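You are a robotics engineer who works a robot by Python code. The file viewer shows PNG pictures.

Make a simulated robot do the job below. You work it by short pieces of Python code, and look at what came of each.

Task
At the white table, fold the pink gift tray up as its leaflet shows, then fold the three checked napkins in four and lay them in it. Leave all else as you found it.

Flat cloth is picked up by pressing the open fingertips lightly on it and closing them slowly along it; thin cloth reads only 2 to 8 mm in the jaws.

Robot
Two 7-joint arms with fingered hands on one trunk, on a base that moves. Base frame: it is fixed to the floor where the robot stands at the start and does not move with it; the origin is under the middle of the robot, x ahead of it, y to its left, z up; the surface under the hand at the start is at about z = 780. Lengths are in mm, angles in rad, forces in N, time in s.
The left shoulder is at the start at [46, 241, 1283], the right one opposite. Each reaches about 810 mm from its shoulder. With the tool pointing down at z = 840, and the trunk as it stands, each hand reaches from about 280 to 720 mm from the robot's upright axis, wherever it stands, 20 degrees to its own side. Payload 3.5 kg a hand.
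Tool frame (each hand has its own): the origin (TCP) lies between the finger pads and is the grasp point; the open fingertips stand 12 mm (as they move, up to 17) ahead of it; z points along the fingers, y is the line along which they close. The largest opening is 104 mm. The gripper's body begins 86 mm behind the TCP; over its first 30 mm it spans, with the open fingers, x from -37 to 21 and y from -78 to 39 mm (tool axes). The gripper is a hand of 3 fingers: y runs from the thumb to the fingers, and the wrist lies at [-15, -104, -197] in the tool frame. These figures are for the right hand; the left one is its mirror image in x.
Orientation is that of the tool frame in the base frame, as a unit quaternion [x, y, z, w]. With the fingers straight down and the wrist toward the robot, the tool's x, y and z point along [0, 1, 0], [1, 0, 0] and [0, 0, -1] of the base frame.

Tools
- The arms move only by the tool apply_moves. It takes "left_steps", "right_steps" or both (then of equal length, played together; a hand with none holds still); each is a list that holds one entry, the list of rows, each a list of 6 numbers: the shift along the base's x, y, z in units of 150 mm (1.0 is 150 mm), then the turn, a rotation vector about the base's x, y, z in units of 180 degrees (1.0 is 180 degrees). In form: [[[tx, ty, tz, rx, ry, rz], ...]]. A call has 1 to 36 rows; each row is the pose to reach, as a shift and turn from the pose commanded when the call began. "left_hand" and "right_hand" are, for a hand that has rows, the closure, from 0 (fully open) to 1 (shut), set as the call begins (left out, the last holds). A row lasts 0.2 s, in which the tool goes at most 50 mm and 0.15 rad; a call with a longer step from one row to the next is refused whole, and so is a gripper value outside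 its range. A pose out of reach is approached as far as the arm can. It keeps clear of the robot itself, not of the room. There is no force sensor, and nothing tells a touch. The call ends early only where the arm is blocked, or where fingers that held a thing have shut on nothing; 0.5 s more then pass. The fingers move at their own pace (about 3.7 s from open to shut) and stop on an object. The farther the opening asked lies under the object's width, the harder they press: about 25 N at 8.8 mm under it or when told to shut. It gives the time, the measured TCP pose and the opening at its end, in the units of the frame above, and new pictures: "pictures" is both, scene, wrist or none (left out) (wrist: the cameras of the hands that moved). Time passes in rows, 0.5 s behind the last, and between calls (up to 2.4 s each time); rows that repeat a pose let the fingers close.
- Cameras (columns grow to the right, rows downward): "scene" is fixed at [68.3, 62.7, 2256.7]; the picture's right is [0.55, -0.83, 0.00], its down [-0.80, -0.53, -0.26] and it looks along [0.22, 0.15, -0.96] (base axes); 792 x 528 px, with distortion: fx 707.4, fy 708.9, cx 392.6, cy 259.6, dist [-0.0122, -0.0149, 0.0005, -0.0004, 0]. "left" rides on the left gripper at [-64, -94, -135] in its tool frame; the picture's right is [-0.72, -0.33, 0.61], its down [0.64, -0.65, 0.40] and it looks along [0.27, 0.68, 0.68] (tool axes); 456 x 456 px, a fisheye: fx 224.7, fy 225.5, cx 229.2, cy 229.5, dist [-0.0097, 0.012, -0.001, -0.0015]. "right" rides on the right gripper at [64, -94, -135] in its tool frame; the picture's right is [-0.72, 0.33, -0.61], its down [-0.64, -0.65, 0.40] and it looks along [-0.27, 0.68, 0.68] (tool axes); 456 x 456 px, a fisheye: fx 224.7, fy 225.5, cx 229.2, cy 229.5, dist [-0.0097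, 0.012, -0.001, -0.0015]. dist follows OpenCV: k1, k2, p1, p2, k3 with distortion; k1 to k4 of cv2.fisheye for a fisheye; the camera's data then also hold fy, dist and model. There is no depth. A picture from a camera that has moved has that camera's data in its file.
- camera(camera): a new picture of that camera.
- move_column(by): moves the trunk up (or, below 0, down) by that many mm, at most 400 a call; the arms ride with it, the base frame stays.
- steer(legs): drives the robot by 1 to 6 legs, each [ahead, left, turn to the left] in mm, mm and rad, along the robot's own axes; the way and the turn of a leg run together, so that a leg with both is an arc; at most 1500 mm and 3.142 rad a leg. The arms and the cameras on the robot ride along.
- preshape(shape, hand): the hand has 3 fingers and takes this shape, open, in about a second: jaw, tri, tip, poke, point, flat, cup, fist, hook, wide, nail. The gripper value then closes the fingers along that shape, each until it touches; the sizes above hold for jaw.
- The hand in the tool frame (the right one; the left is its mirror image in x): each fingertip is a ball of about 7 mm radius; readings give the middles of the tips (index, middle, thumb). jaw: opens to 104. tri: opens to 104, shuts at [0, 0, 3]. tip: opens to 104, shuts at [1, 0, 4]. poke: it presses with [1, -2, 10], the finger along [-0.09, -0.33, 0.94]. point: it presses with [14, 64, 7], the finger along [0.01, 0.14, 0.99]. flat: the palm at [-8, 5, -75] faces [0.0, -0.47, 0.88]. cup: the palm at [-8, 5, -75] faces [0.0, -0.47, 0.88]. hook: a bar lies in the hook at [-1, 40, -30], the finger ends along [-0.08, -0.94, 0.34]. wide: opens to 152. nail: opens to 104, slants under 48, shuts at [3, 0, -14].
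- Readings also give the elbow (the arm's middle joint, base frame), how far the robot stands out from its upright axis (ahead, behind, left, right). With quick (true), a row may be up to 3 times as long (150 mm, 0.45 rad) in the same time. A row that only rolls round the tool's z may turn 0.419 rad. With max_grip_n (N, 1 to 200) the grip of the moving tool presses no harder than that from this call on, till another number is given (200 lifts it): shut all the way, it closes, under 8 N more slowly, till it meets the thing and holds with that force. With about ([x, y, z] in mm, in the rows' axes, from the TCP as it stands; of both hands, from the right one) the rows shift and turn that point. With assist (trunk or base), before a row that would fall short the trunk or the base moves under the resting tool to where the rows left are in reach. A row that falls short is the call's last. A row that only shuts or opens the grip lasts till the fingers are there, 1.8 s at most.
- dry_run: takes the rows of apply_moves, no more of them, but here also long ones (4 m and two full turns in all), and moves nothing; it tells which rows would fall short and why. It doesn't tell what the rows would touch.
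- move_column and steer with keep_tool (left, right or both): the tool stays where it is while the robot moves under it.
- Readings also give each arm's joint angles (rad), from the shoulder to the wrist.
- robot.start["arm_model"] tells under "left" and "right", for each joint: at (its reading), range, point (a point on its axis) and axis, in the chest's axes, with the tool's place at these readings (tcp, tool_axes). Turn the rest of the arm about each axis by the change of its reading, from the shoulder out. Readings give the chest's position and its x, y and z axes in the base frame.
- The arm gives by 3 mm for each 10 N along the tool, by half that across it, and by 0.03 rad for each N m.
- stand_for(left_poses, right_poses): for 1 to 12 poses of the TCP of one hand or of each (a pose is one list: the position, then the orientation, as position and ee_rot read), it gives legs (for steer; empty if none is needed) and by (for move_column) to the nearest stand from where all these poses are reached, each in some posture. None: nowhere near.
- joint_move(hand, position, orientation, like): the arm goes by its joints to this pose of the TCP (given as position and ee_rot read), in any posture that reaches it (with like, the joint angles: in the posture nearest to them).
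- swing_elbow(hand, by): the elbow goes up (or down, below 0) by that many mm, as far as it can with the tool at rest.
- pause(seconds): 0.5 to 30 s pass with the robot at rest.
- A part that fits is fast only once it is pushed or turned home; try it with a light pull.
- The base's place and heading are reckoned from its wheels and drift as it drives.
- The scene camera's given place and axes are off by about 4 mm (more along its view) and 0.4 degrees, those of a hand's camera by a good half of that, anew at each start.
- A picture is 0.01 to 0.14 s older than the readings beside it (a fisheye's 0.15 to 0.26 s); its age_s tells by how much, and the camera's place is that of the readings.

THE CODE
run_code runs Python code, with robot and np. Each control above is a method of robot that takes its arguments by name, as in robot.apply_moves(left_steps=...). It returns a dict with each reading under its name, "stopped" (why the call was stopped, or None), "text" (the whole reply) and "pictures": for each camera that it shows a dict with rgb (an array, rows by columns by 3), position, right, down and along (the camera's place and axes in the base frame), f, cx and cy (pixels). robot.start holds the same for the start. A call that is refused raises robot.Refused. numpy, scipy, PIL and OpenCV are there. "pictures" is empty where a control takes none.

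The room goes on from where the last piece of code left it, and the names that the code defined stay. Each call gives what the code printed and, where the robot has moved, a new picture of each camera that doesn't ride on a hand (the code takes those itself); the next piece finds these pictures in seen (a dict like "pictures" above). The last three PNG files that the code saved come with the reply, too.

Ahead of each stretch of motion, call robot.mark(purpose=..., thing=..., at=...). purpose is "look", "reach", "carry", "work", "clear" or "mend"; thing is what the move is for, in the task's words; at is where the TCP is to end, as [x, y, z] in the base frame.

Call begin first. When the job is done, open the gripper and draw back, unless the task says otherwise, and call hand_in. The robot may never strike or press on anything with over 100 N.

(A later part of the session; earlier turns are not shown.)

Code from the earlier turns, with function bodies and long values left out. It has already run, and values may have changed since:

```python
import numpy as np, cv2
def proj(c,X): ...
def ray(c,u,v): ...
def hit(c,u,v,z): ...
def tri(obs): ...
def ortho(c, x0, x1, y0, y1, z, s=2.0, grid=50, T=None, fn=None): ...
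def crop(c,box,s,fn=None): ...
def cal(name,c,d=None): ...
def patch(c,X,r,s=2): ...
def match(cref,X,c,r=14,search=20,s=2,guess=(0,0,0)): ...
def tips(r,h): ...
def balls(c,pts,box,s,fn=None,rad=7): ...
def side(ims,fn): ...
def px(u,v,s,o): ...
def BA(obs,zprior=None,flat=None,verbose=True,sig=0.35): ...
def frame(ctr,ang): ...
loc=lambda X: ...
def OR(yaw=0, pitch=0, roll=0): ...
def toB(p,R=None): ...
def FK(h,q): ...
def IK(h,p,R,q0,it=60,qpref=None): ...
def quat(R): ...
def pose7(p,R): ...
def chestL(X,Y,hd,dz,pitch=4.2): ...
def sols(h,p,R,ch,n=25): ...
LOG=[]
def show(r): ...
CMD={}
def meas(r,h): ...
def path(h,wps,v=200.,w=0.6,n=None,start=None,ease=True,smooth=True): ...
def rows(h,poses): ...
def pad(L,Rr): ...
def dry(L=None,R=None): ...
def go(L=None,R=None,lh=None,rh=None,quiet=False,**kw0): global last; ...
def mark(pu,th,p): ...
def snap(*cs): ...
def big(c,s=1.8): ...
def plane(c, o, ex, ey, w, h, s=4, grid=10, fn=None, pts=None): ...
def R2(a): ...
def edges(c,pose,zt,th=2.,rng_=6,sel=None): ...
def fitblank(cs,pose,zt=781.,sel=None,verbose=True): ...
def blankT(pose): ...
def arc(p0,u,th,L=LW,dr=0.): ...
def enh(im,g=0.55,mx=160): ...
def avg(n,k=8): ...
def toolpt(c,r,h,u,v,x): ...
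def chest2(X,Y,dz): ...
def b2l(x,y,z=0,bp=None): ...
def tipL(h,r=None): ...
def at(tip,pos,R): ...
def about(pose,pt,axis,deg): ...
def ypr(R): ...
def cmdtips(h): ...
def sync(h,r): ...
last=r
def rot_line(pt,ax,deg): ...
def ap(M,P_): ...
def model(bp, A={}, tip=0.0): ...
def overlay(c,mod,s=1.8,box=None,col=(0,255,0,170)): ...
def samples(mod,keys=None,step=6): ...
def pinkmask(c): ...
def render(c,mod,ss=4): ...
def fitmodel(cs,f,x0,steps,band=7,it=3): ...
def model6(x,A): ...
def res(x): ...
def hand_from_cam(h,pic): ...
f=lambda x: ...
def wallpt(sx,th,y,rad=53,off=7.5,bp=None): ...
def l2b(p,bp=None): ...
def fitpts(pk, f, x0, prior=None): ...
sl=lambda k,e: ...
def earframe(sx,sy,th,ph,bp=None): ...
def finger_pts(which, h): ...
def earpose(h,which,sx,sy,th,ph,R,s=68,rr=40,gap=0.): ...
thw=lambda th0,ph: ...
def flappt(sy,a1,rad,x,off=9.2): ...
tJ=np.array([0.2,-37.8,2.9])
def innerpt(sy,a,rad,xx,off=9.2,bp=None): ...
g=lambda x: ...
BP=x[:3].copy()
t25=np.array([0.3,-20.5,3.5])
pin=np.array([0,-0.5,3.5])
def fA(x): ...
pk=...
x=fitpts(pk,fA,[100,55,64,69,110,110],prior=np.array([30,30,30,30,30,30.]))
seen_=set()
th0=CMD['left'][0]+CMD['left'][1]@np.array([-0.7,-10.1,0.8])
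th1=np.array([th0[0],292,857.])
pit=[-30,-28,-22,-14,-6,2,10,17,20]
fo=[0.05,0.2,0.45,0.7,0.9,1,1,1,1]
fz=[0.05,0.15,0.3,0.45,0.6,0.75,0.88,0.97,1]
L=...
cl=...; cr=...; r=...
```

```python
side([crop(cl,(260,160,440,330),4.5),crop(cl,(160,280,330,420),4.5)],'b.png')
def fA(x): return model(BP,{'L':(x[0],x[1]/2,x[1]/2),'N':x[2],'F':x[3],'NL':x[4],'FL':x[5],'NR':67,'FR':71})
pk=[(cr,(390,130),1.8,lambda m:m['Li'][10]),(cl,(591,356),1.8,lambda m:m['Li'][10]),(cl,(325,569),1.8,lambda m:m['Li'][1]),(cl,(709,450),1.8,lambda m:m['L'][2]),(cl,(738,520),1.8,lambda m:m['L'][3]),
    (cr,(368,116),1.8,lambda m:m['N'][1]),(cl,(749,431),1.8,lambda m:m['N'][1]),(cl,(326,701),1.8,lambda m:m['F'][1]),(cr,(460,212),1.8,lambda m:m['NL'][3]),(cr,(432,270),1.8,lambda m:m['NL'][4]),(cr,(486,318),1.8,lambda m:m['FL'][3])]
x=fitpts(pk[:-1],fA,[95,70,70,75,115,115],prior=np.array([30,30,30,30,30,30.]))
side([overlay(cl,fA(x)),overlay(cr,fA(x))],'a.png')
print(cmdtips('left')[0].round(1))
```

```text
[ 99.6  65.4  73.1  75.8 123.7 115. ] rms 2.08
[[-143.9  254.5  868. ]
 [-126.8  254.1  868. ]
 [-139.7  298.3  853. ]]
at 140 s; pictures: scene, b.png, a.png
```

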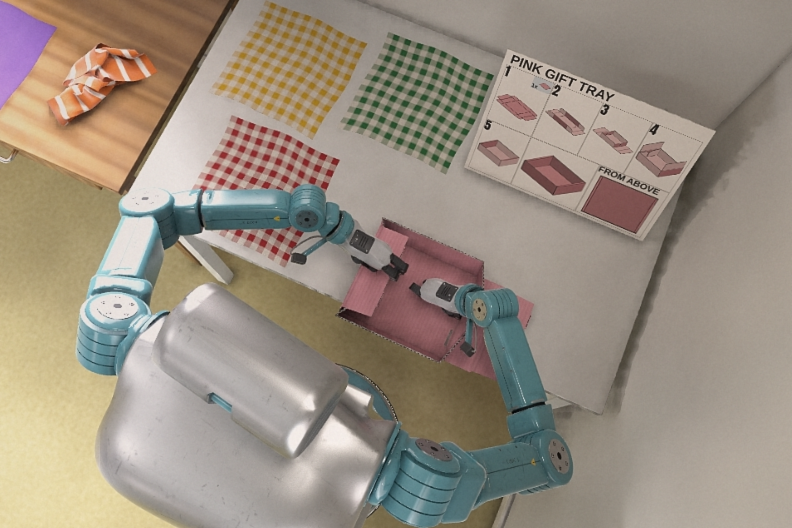

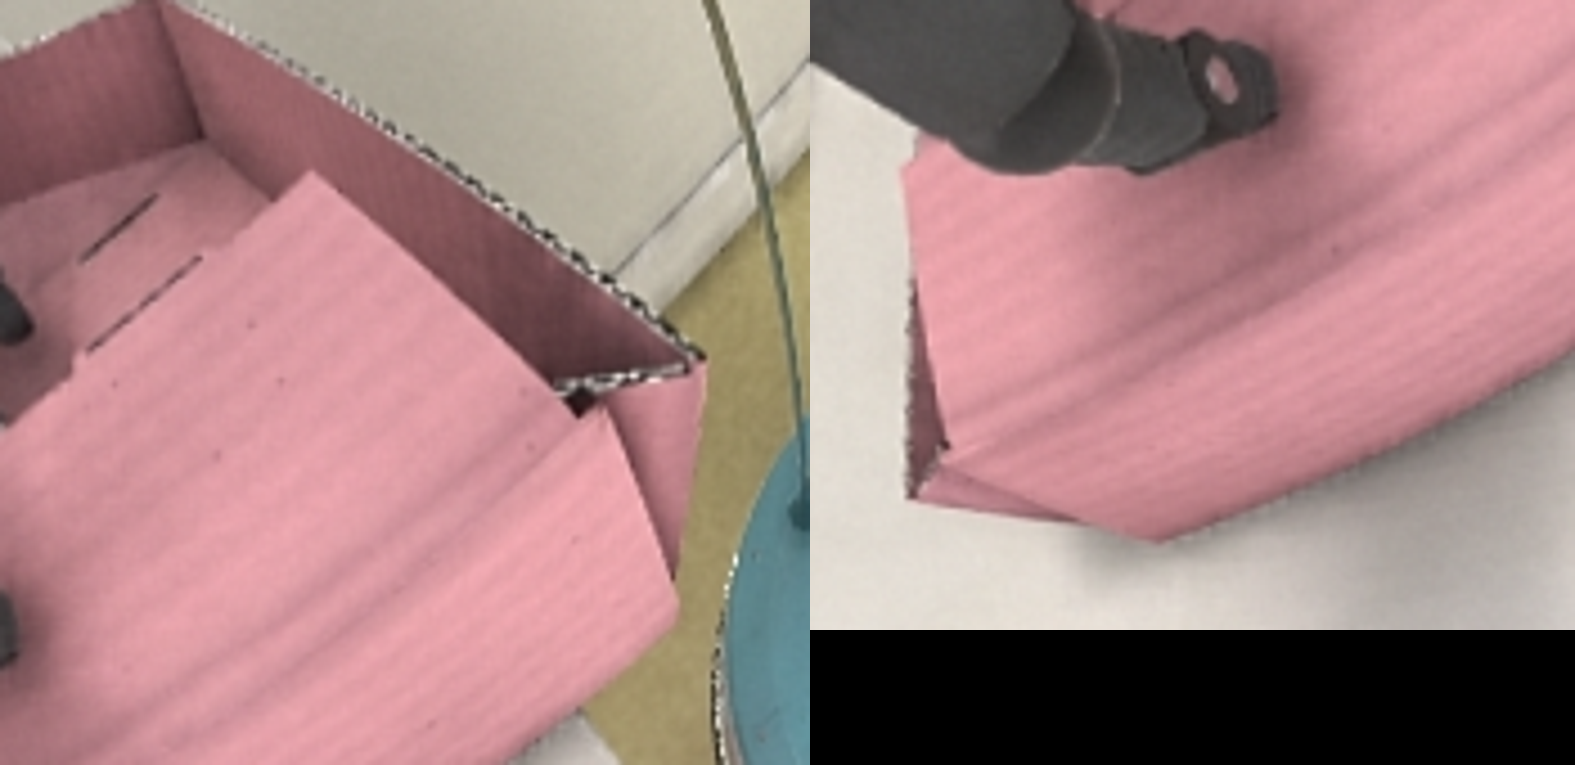

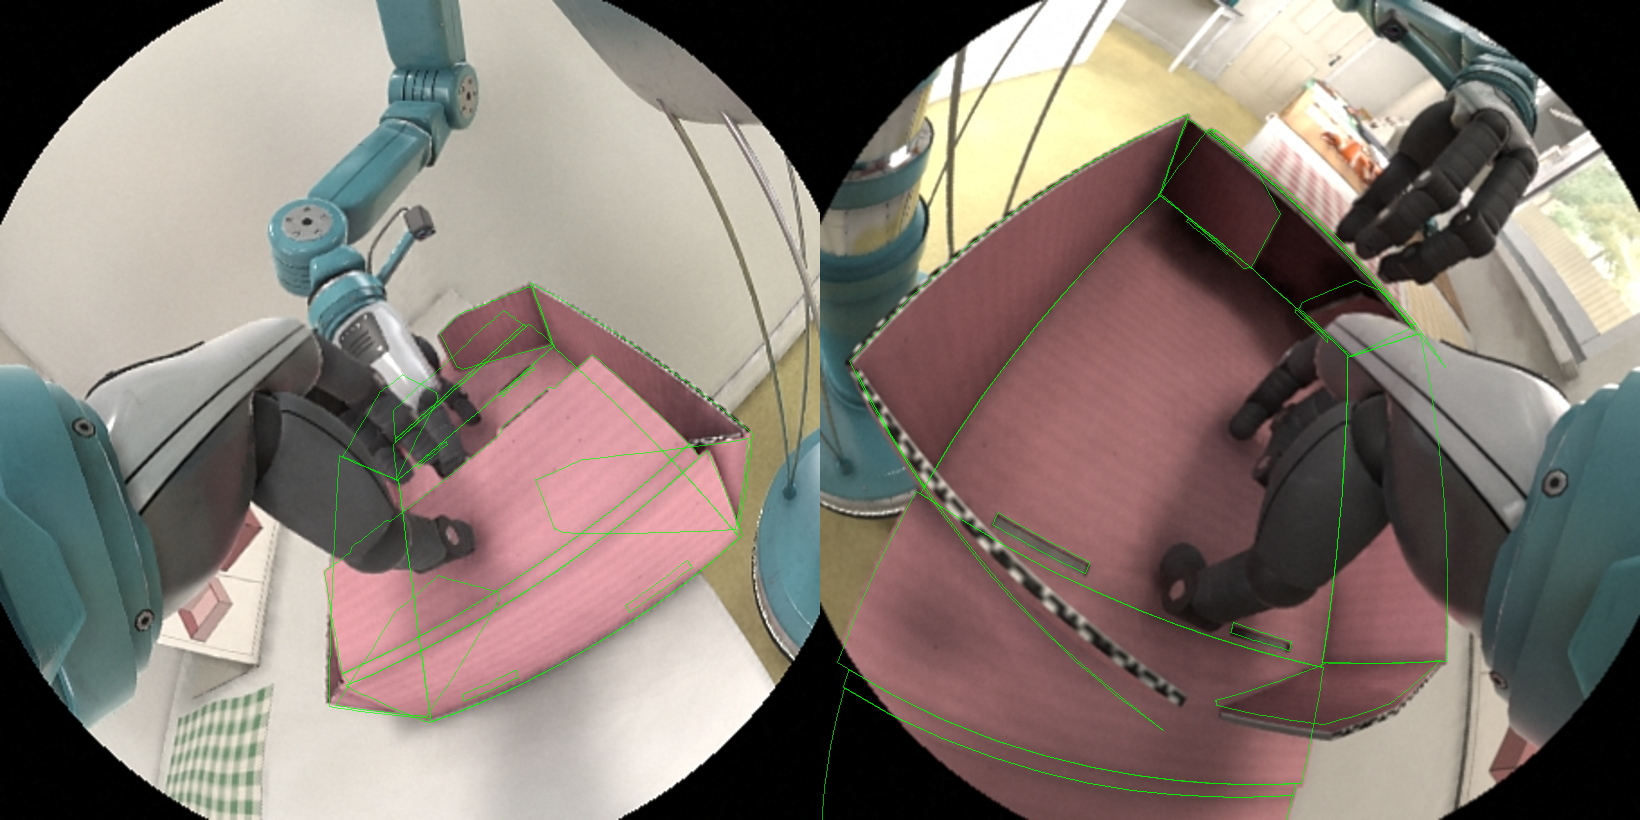

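```python
def jf(op): return np.array([2.5,7.2+op/2,4.0])      # left hand, between index and middle tips
def jt(op): return np.array([0.3,-7.8-op/2,3.0])
def LL(y,z,x=0): return b2l(x,y,z)
rowsA=[(71,857,19,21),(73,857,16,16),(76,857.5,11,13),(79,858,5,13),(80.5,858,-1,13),(81,855,-5,13),(81,853,-6,13)]
L=[at(jt(o),LL(y,z,-0.5),OR(-89,p)) for y,z,p,o in rowsA]
print([(l2b(l[0]+l[1]@jf(o[3]))).round(1).tolist() for l,o in zip(L,rowsA)])
if dry(L):
    mark('work','pink gift tray: press the left inner wall level',L[-1][0])
    r=go(L,lh=1-13/104)
    cl,cr,cs=snap('left','right','scene')
    side([big(cl),big(cr)],'a.png')
    print(r['left_fingertips'])
```

```text
[[1.8, 36.6, 867.8], [1.8, 42.9, 864.6], [1.7, 48.3, 861.9], [1.7, 51.0, 859.4], [1.7, 52.5, 856.5], [1.7, 53.2, 851.6], [1.7, 53.3, 849.1]]
DRY: every row is in reach
!!!! clock: 142.5
left_position: [355.8, 268.4, 868.1]
left_ee_rot: [0.996, 0.081, -0.004, -0.034]
left_finger_gap: 13.2
left_shape: jaw
left_fingertips: [[-6.0, 13.6, 3.9], [10.9, 16.2, 4.1], [0.5, -14.4, 2.9]]
left_joint angles: [1.056, 0.377, -1.377, 1.716, -1.957, 1.047, 2.813]
left_elbow: [216.0, 601.0, 1080.0]
right_position: [374.2, 145.3, 786.7]
right_ee_rot: [0.0, 1.0, -0.001, 0.005]
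right_finger_gap: 60.5
right_shape: nail
right_fingertips: [[-0.2, 38.7, -5.2], [-8.9, -3.9, -47.7], [-0.1, -38.0, -5.1]]
right_joint angles: [0.468, 0.703, -0.806, 1.74, 1.213, -1.035, -0.859]
right_elbow: [193.0, -156.0, 1023.0]
left joints allow a turn about the tool's z of: [6.109, -0.524]
trunk travel left (down, up): [-339.0, 415.0]
robot x, y, heading: [-31.0, 233.0, 0.146]
stands out: [450.0, 240.0, 390.0, 500.0]
chest position: [5.0, 241.2, 1244.7]
chest axes: [[0.9842, 0.1475, -0.0976], [-0.1483, 0.9889, -0.0006], [0.0965, 0.0151, 0.9952]]
stopped in row 7 (left hand): the held thing left the tool; the commanded pose is now the measured one
L p [-134.5  286.9  868.1] ypr [-88.7  -3.9  -0.1] gap 13.2 jaw elbow [-226.  636. 1080.] q [ 1.06  0.38 -1.38  1.72 -1.96  1.05  2.81]
    off [ 3.4 -1.4 13.6] tips [[-140.2, 273.5, 863.3], [-123.3, 271.3, 862.9], [-134.3, 301.5, 866.2]]
R p [-133.5  162.4  786.7] ypr [82.  -0.1 -0.6] gap 60.5 nail elbow [-355. -111. 1023.] q [ 0.47  0.7  -0.81  1.74  1.21 -1.03 -0.86]
    off [2.5 0.8 6.7] tips [[-127.9, 200.7, 791.8], [-125.7, 157.5, 834.5], [-138.8, 124.8, 791.9]]
t 142.5 stopped stopped in row 7 (left hand): the held thing left the tool; the commanded pose is now the measured one chest [-486.  309. 1245.] pitch 5.6 base [-31.0, 233.0, 0.146]
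Traceback (most recent call last):
  File "code80", line 9, in <module>
    r=go(L,lh=1-13/104)
  File "code13", line 62, in go
    print('!!!!',r['text']);show(r);raise RuntimeError('stopped')
                                    ^^^^^^^^^^^^^^^^^^^^^^^^^^^^^
RuntimeError: stopped
at 143 s; pictures: scene
```

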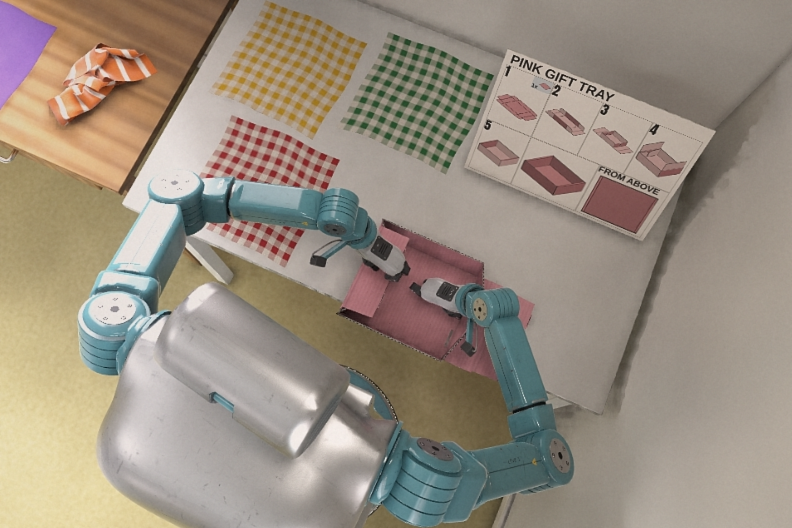

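```python
r=last
sync('left',r)
print(CMD['left'][0],cmdtips('left')[0].round(1),cmdtips('right')[0].round(1))
cl,cr,cs=snap('left','right','scene')
side([big(cl),big(cr)],'a.png')
```

```text
sync left [ 1.8 -0.9  7.7] [-88.7  -3.9  -0.1] [-89.  -6.   0.]
[-136.14719035  287.44038518  862.22517722] [[-141.5  271.3  858. ]
 [-125.3  272.1  857. ]
 [-136.4  300.9  861. ]] [[-128.3  200.8  791. ]
 [-125.2  157.9  833. ]
 [-138.9  125.5  791. ]]
at 143 s; pictures: scene, a.png
```

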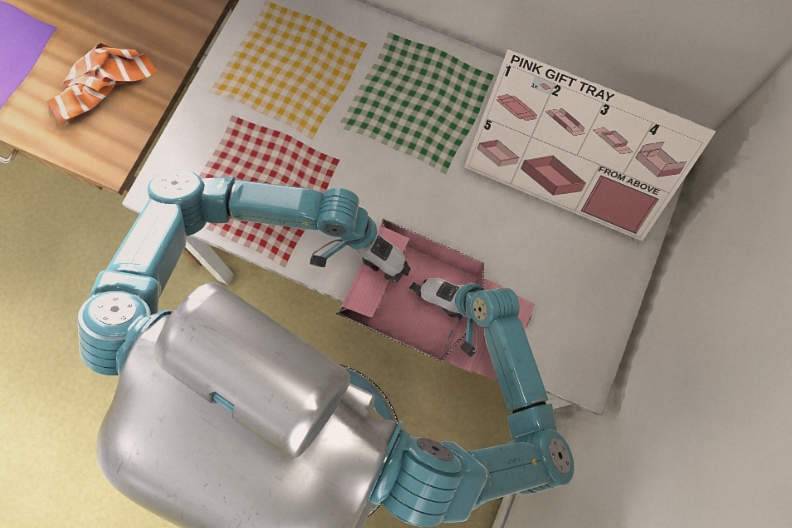

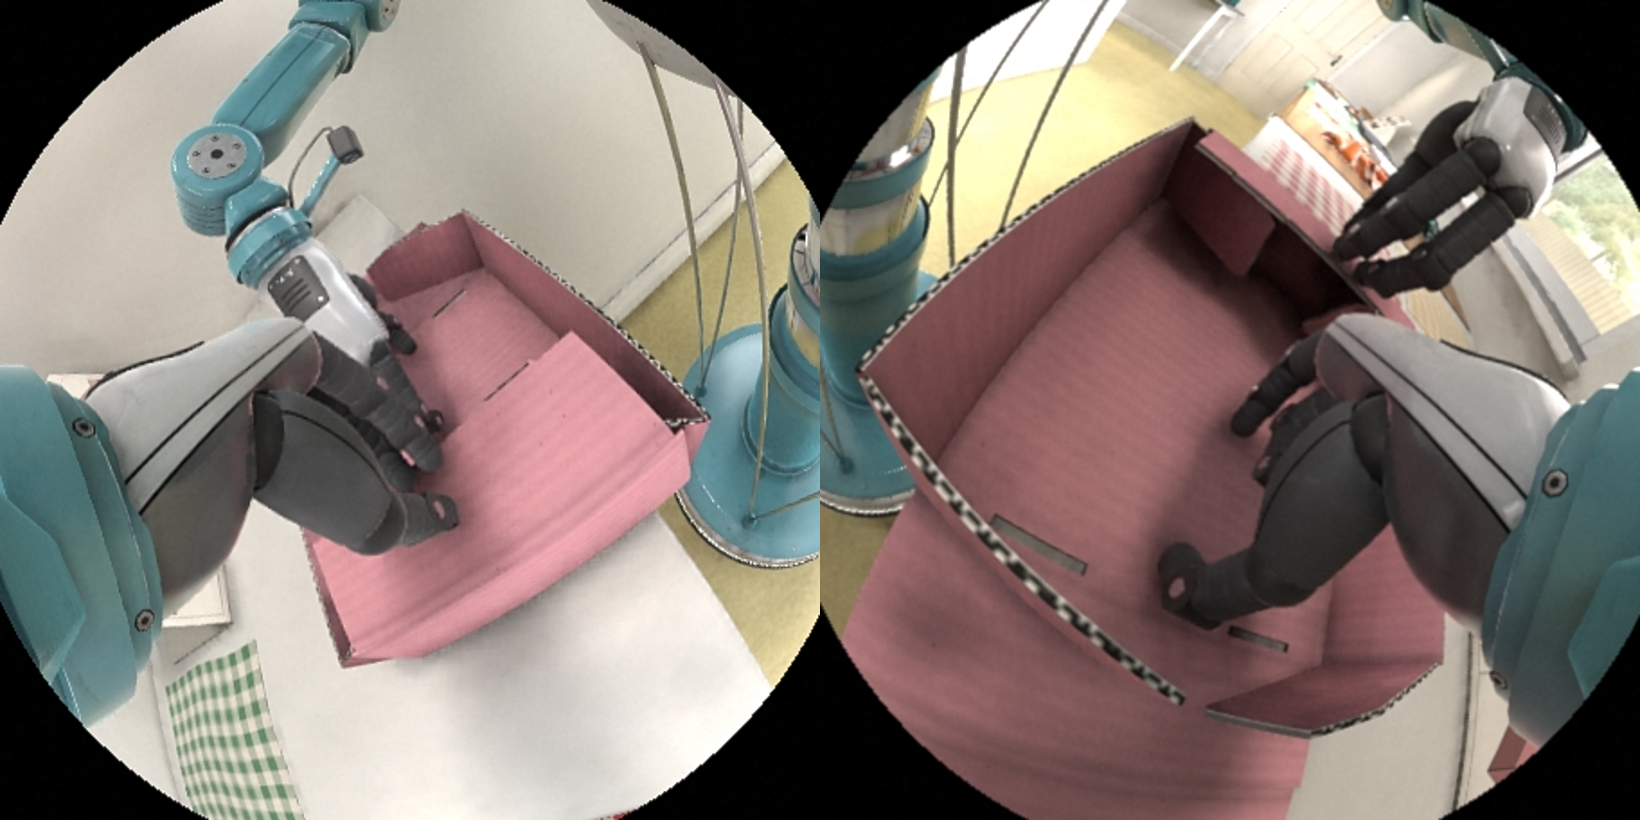

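```python
def fB(x): return model(BP+np.array([x[6],x[7],x[8]]),{'L':(x[0],x[1]/2,x[1]/2),'N':x[2],'F':x[3],'NL':x[4],'FL':x[5],'NR':67,'FR':71})
pk=[(cr,(378,146),1.8,lambda m:m['Li'][10]),(cl,(572,333),1.8,lambda m:m['Li'][10]),(cl,(302,530),1.8,lambda m:m['Li'][1]),(cl,(684,432),1.8,lambda m:m['L'][2]),(cl,(690,478),1.8,lambda m:m['L'][3]),
    (cr,(374,118),1.8,lambda m:m['N'][1]),(cl,(710,415),1.8,lambda m:m['N'][1]),(cl,(342,667),1.8,lambda m:m['F'][1]),(cr,(457,221),1.8,lambda m:m['NL'][3]),(cr,(424,277),1.8,lambda m:m['NL'][4]),(cl,(464,210),1.8,lambda m:m['N'][2]),(cr,(38,374),1.8,lambda m:m['N'][2])]
x=fitpts(pk,fB,[95,70,70,75,115,125,0,0,0],prior=np.array([30,30,30,30,30,30.,1,1,.5]))
side([overlay(cl,fB(x)),overlay(cr,fB(x))],'a.png')
print(loc(cl['position']) if 'position' in cl else cl.keys())
```

```text
[ 98.7  72.9  76.3  76.9 125.5 125.    0.7  -2.6  -0.2] rms 2.08
[-199.25114599  373.14080535 1011.56039441]
at 143 s; pictures: a.png
```

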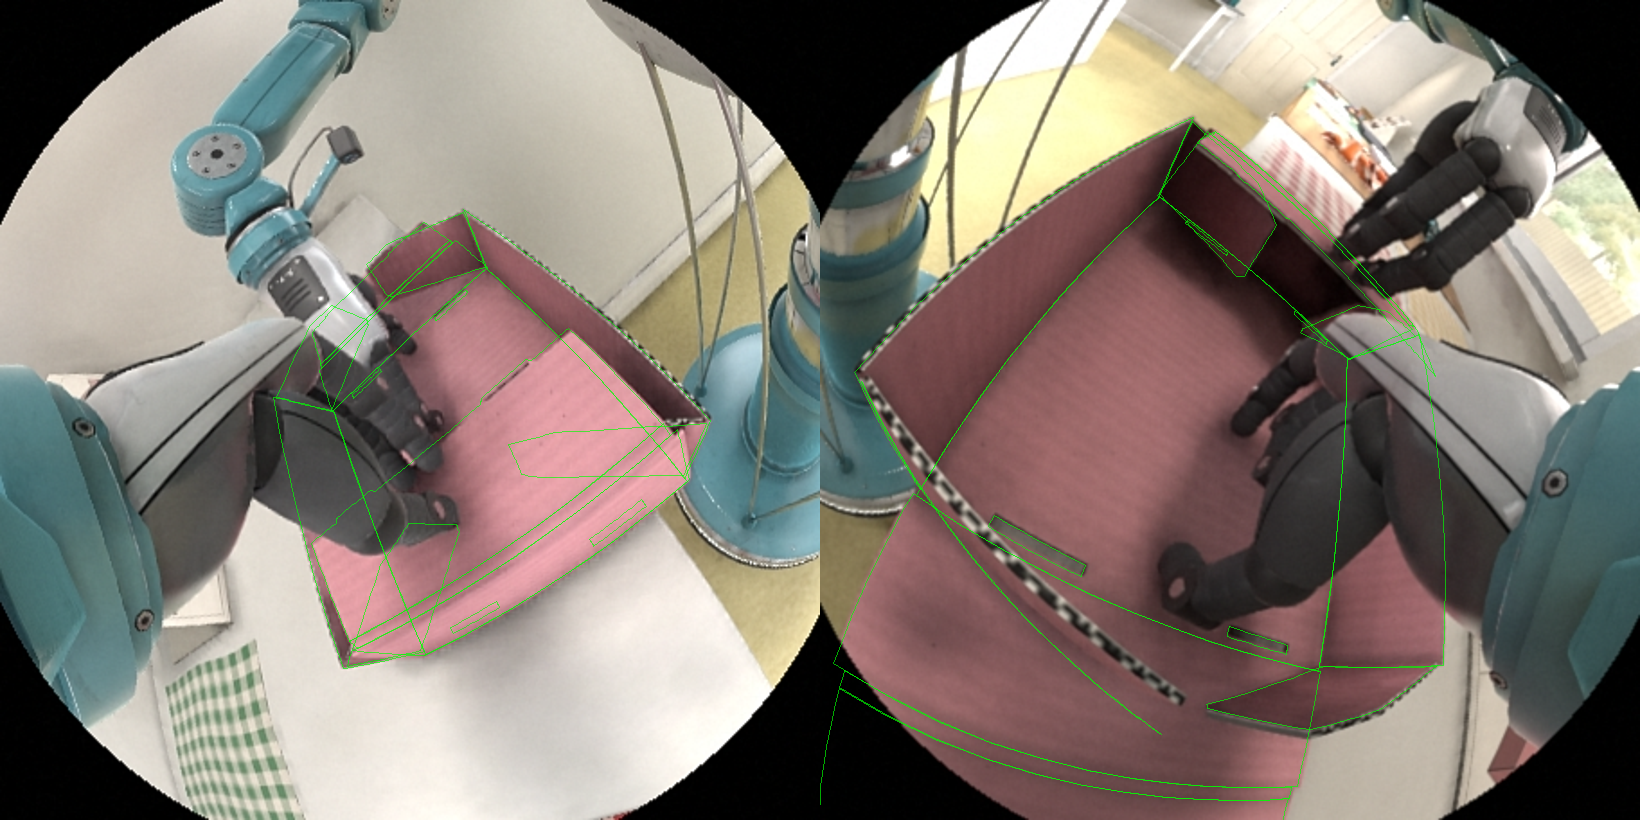

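```python
f0=l2b(CMD['left'][0]+CMD['left'][1]@jf(13));print(f0)
rowsB=[]
for k in range(1,10):
    o=min(60,13+5.6*k);b=min(1,k/6)
    rowsB.append((f0[1]+(53-f0[1])*b,f0[2]+(846-f0[2])*b,-4-3*min(1,k/3),o))
rowsB+=[(53.3,845,-2,60),(53.6,843,4,60),(54,841,8,60),(54.5,838,9,60)]
L=[at(jf(o),LL(y,z,2.2),OR(-89,p)) for y,z,p,o in rowsB]
print([(l2b(l[0]+l[1]@jt(o[3]))).round(1).tolist() for l,o in zip(L,rowsB)])
if dry(L):
    mark('work','pink gift tray: take the left end wall between thumb and fingers',L[-1][0])
    r=go(L,lh=1-60/104)
    cl,cr,cs=snap('left','right','scene')
    side([big(cl),big(cr)],'a.png')
    print(r['left_fingertips'])
```

```text
[  3.56763755  52.19243331 857.29141765]
[[-0.1, 85.7, 859.3], [-0.1, 91.3, 858.6], [-0.1, 96.9, 858.1], [-0.1, 102.6, 856.9], [-0.1, 108.3, 855.7], [-0.1, 114.0, 854.5], [-0.1, 119.6, 855.2], [-0.1, 125.1, 855.9], [-0.1, 127.3, 856.1], [-0.1, 128.2, 848.6], [-0.1, 128.5, 838.8], [-0.1, 128.4, 831.6], [-0.1, 128.7, 827.3]]
DRY: every row is in reach
L p [-136.6  310.1  847.6] ypr [-88.9  10.3   0.4] gap 60.1 jaw elbow [-269.  685. 1058.] q [ 0.89  0.55 -1.3   1.73 -1.78  0.79  2.48]
    off [ 1.4 -3.6 11.5] tips [[-141.5, 272.7, 850.4], [-124.6, 275.5, 851.5], [-137.2, 347.0, 837.7]]
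R p [-134.   162.4  786.3] ypr [82.   0.1 -0.5] gap 59.9 nail elbow [-356. -110. 1023.] q [ 0.46  0.7  -0.8   1.74  1.22 -1.03 -0.86]
    off [2.  0.7 6.3] tips [[-129.1, 198.7, 791.8], [-126.1, 157.3, 834.1], [-138.9, 125.6, 792.0]]
t 146.0 stopped None chest [-486.  309. 1245.] pitch 5.6 base [-31.0, 233.0, 0.146]
[[-5.6, 37.2, 3.9], [11.3, 34.9, 2.5], [0.0, -38.1, 3.2]]
at 146 s; pictures: scene, a.png
```

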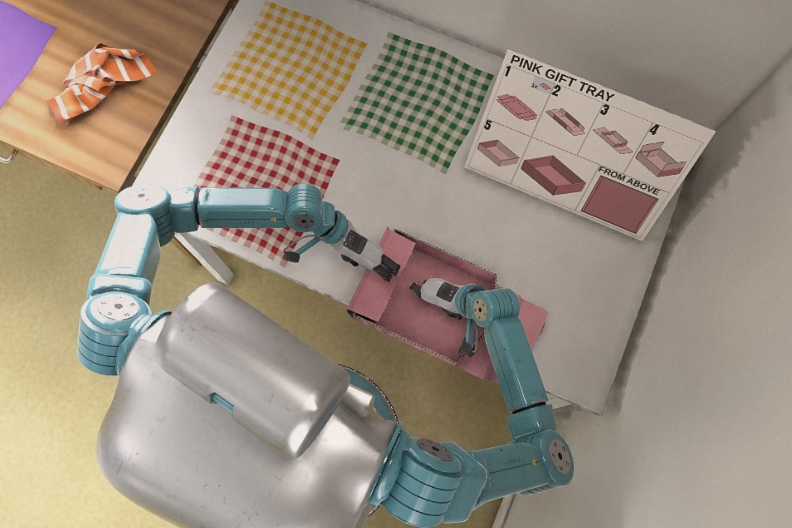

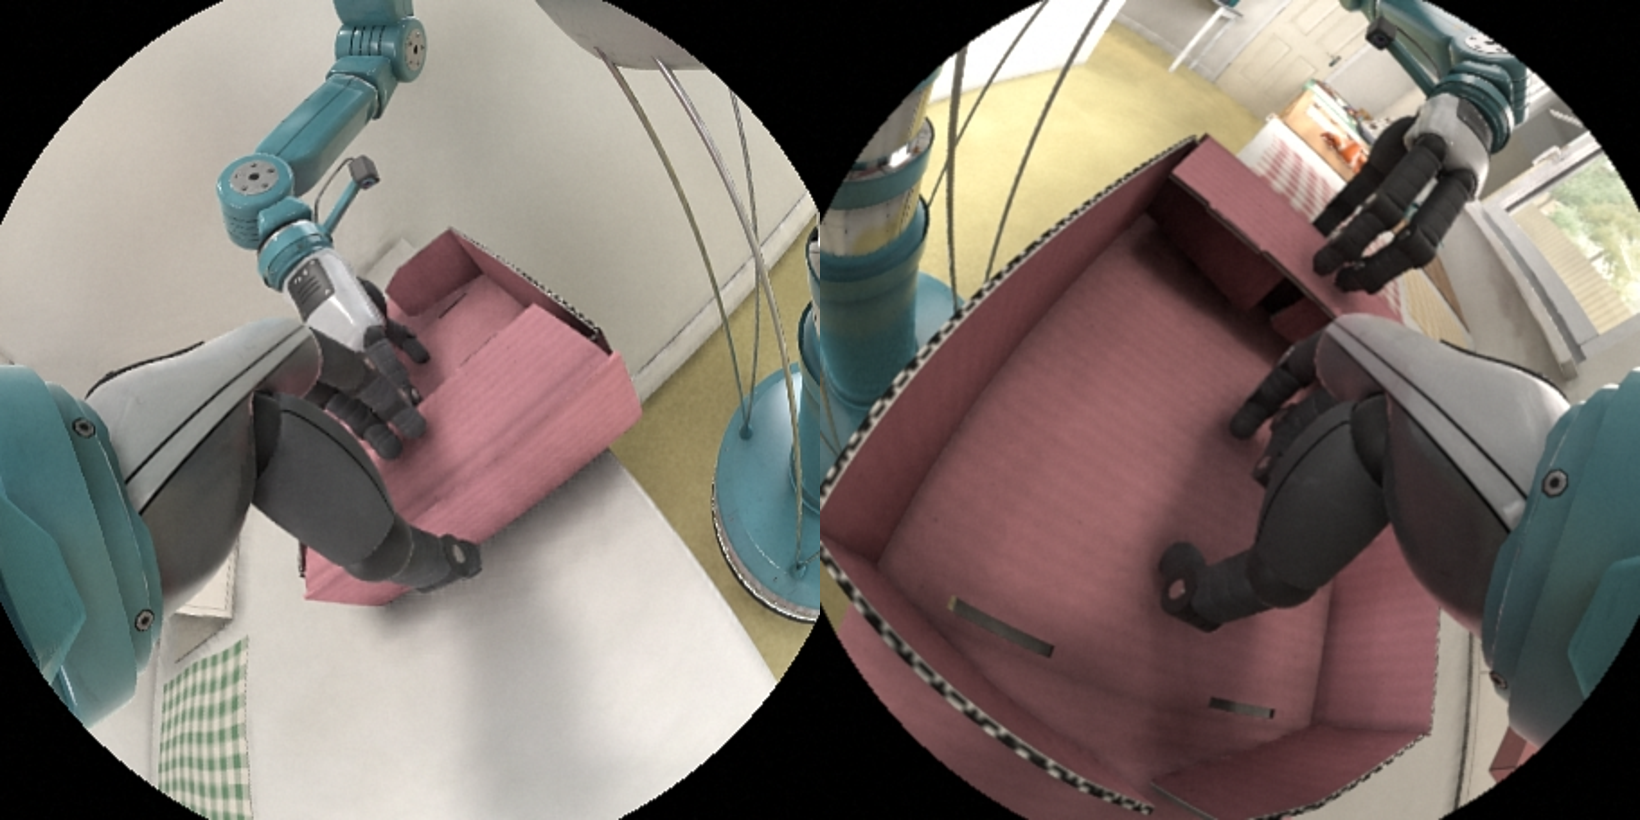

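```python
pk=[(cr,(352,174),1.8,lambda m:m['Li'][10]),(cl,(529,305),1.8,lambda m:m['Li'][10]),(cl,(620,354),1.8,lambda m:m['L'][2]),(cl,(641,412),1.8,lambda m:m['L'][3]),(cl,(305,598),1.8,lambda m:m['L'][1]),(cl,(385,605),1.8,lambda m:m['L'][0]),
    (cl,(453,229),1.8,lambda m:m['N'][2]),(cr,(0,538),1.8,lambda m:m['N'][2]),(cr,(610,735),1.8,lambda m:m['F'][2]),(cr,(430,313),1.8,lambda m:m['NL'][4]),
    (cr,(130,596),1.8,lambda m:m['slot-1-1'][2]),(cr,(234,645),1.8,lambda m:m['slot-1-1'][3]),(cr,(392,697),1.8,lambda m:m['slot1-1'][3]),(cr,(455,709),1.8,lambda m:m['slot1-1'][2])]
x=fitpts(pk,fB,[90,95,85,85,125,125,0,-20,0],prior=np.array([30,30,30,30,30,30.,10,10,5]))
side([overlay(cl,fB(x)),overlay(cr,fB(x))],'a.png')
uv=proj(cs,toB([BP[0],BP[1],800]))
bx=(int(uv[0]-110),int(uv[1]-110),int(uv[0]+150),int(uv[1]+130))
overlay(cs,fB(x),4,bx).save('b.png')
crop(cr,(160,50,350,220),6,'c.png')
```

```text
[ 8.220e+01  1.031e+02  9.000e+01  8.830e+01  1.048e+02  1.250e+02
  1.000e-01 -3.150e+01 -6.000e-01] rms 1.86
at 146 s; pictures: a.png, b.png, c.png
```

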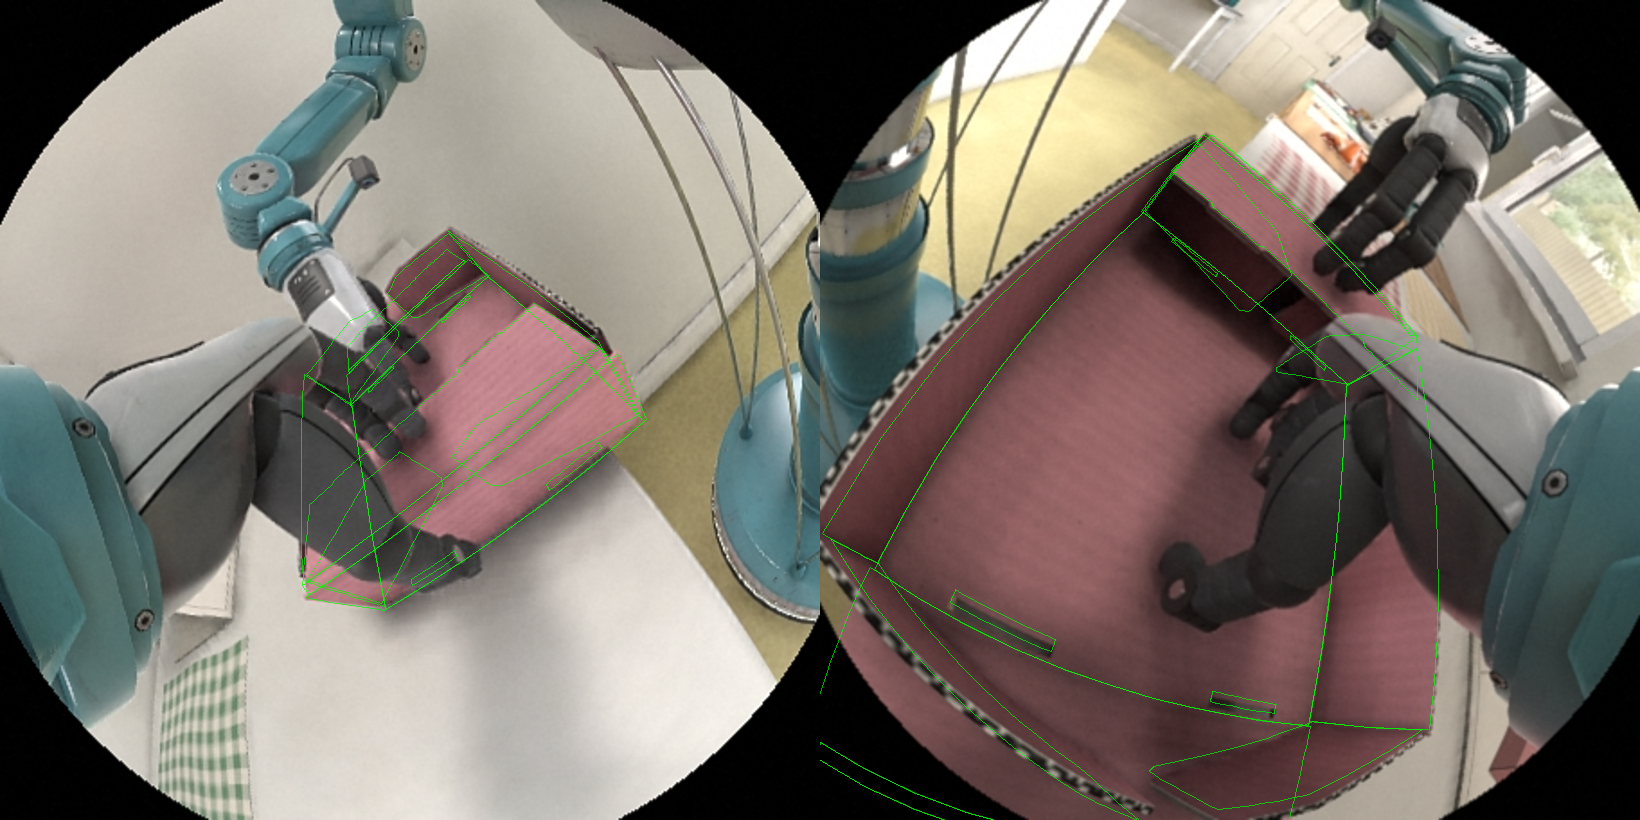

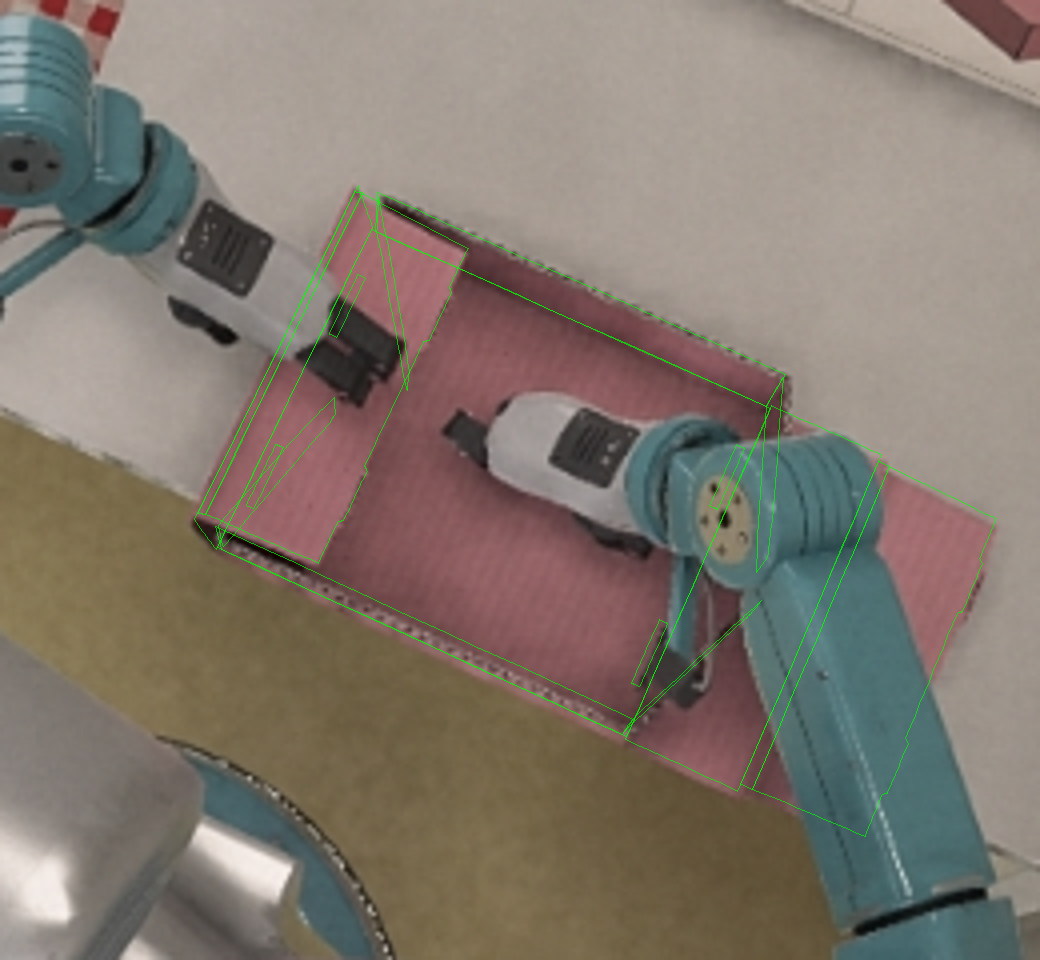

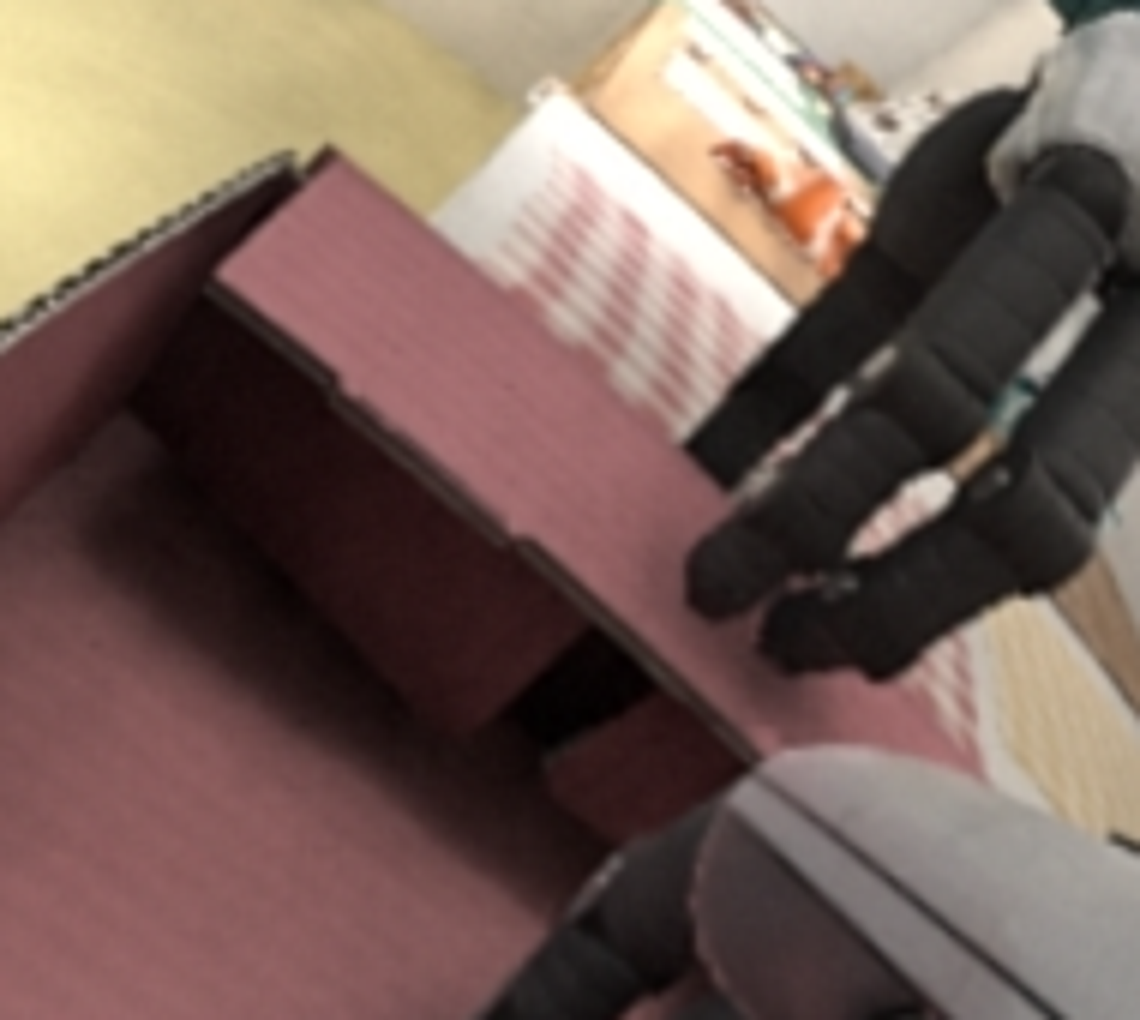

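```python
side([crop(cl,(280,150,370,250),8),crop(cl,(150,280,240,350),8)],'a.png')
side([overlay(cl,fB(x),8,(280,150,370,250)),overlay(cl,fB(x),8,(150,280,240,350))],'b.png')
c2=dict(cr);c2['rgb']=(255*(cr['rgb']/255.)**0.55).astype(np.uint8)
side([crop(c2,(170,60,330,220),5),overlay(c2,fB(x),5,(170,60,330,220))],'c.png')
print(cmdtips('left')[0].round(1))
```

```text
[[-142.8  276.6  839. ]
 [-126.4  278.3  839. ]
 [-138.4  350.7  828. ]]
at 146 s; pictures: scene, a.png, b.png, c.png
```

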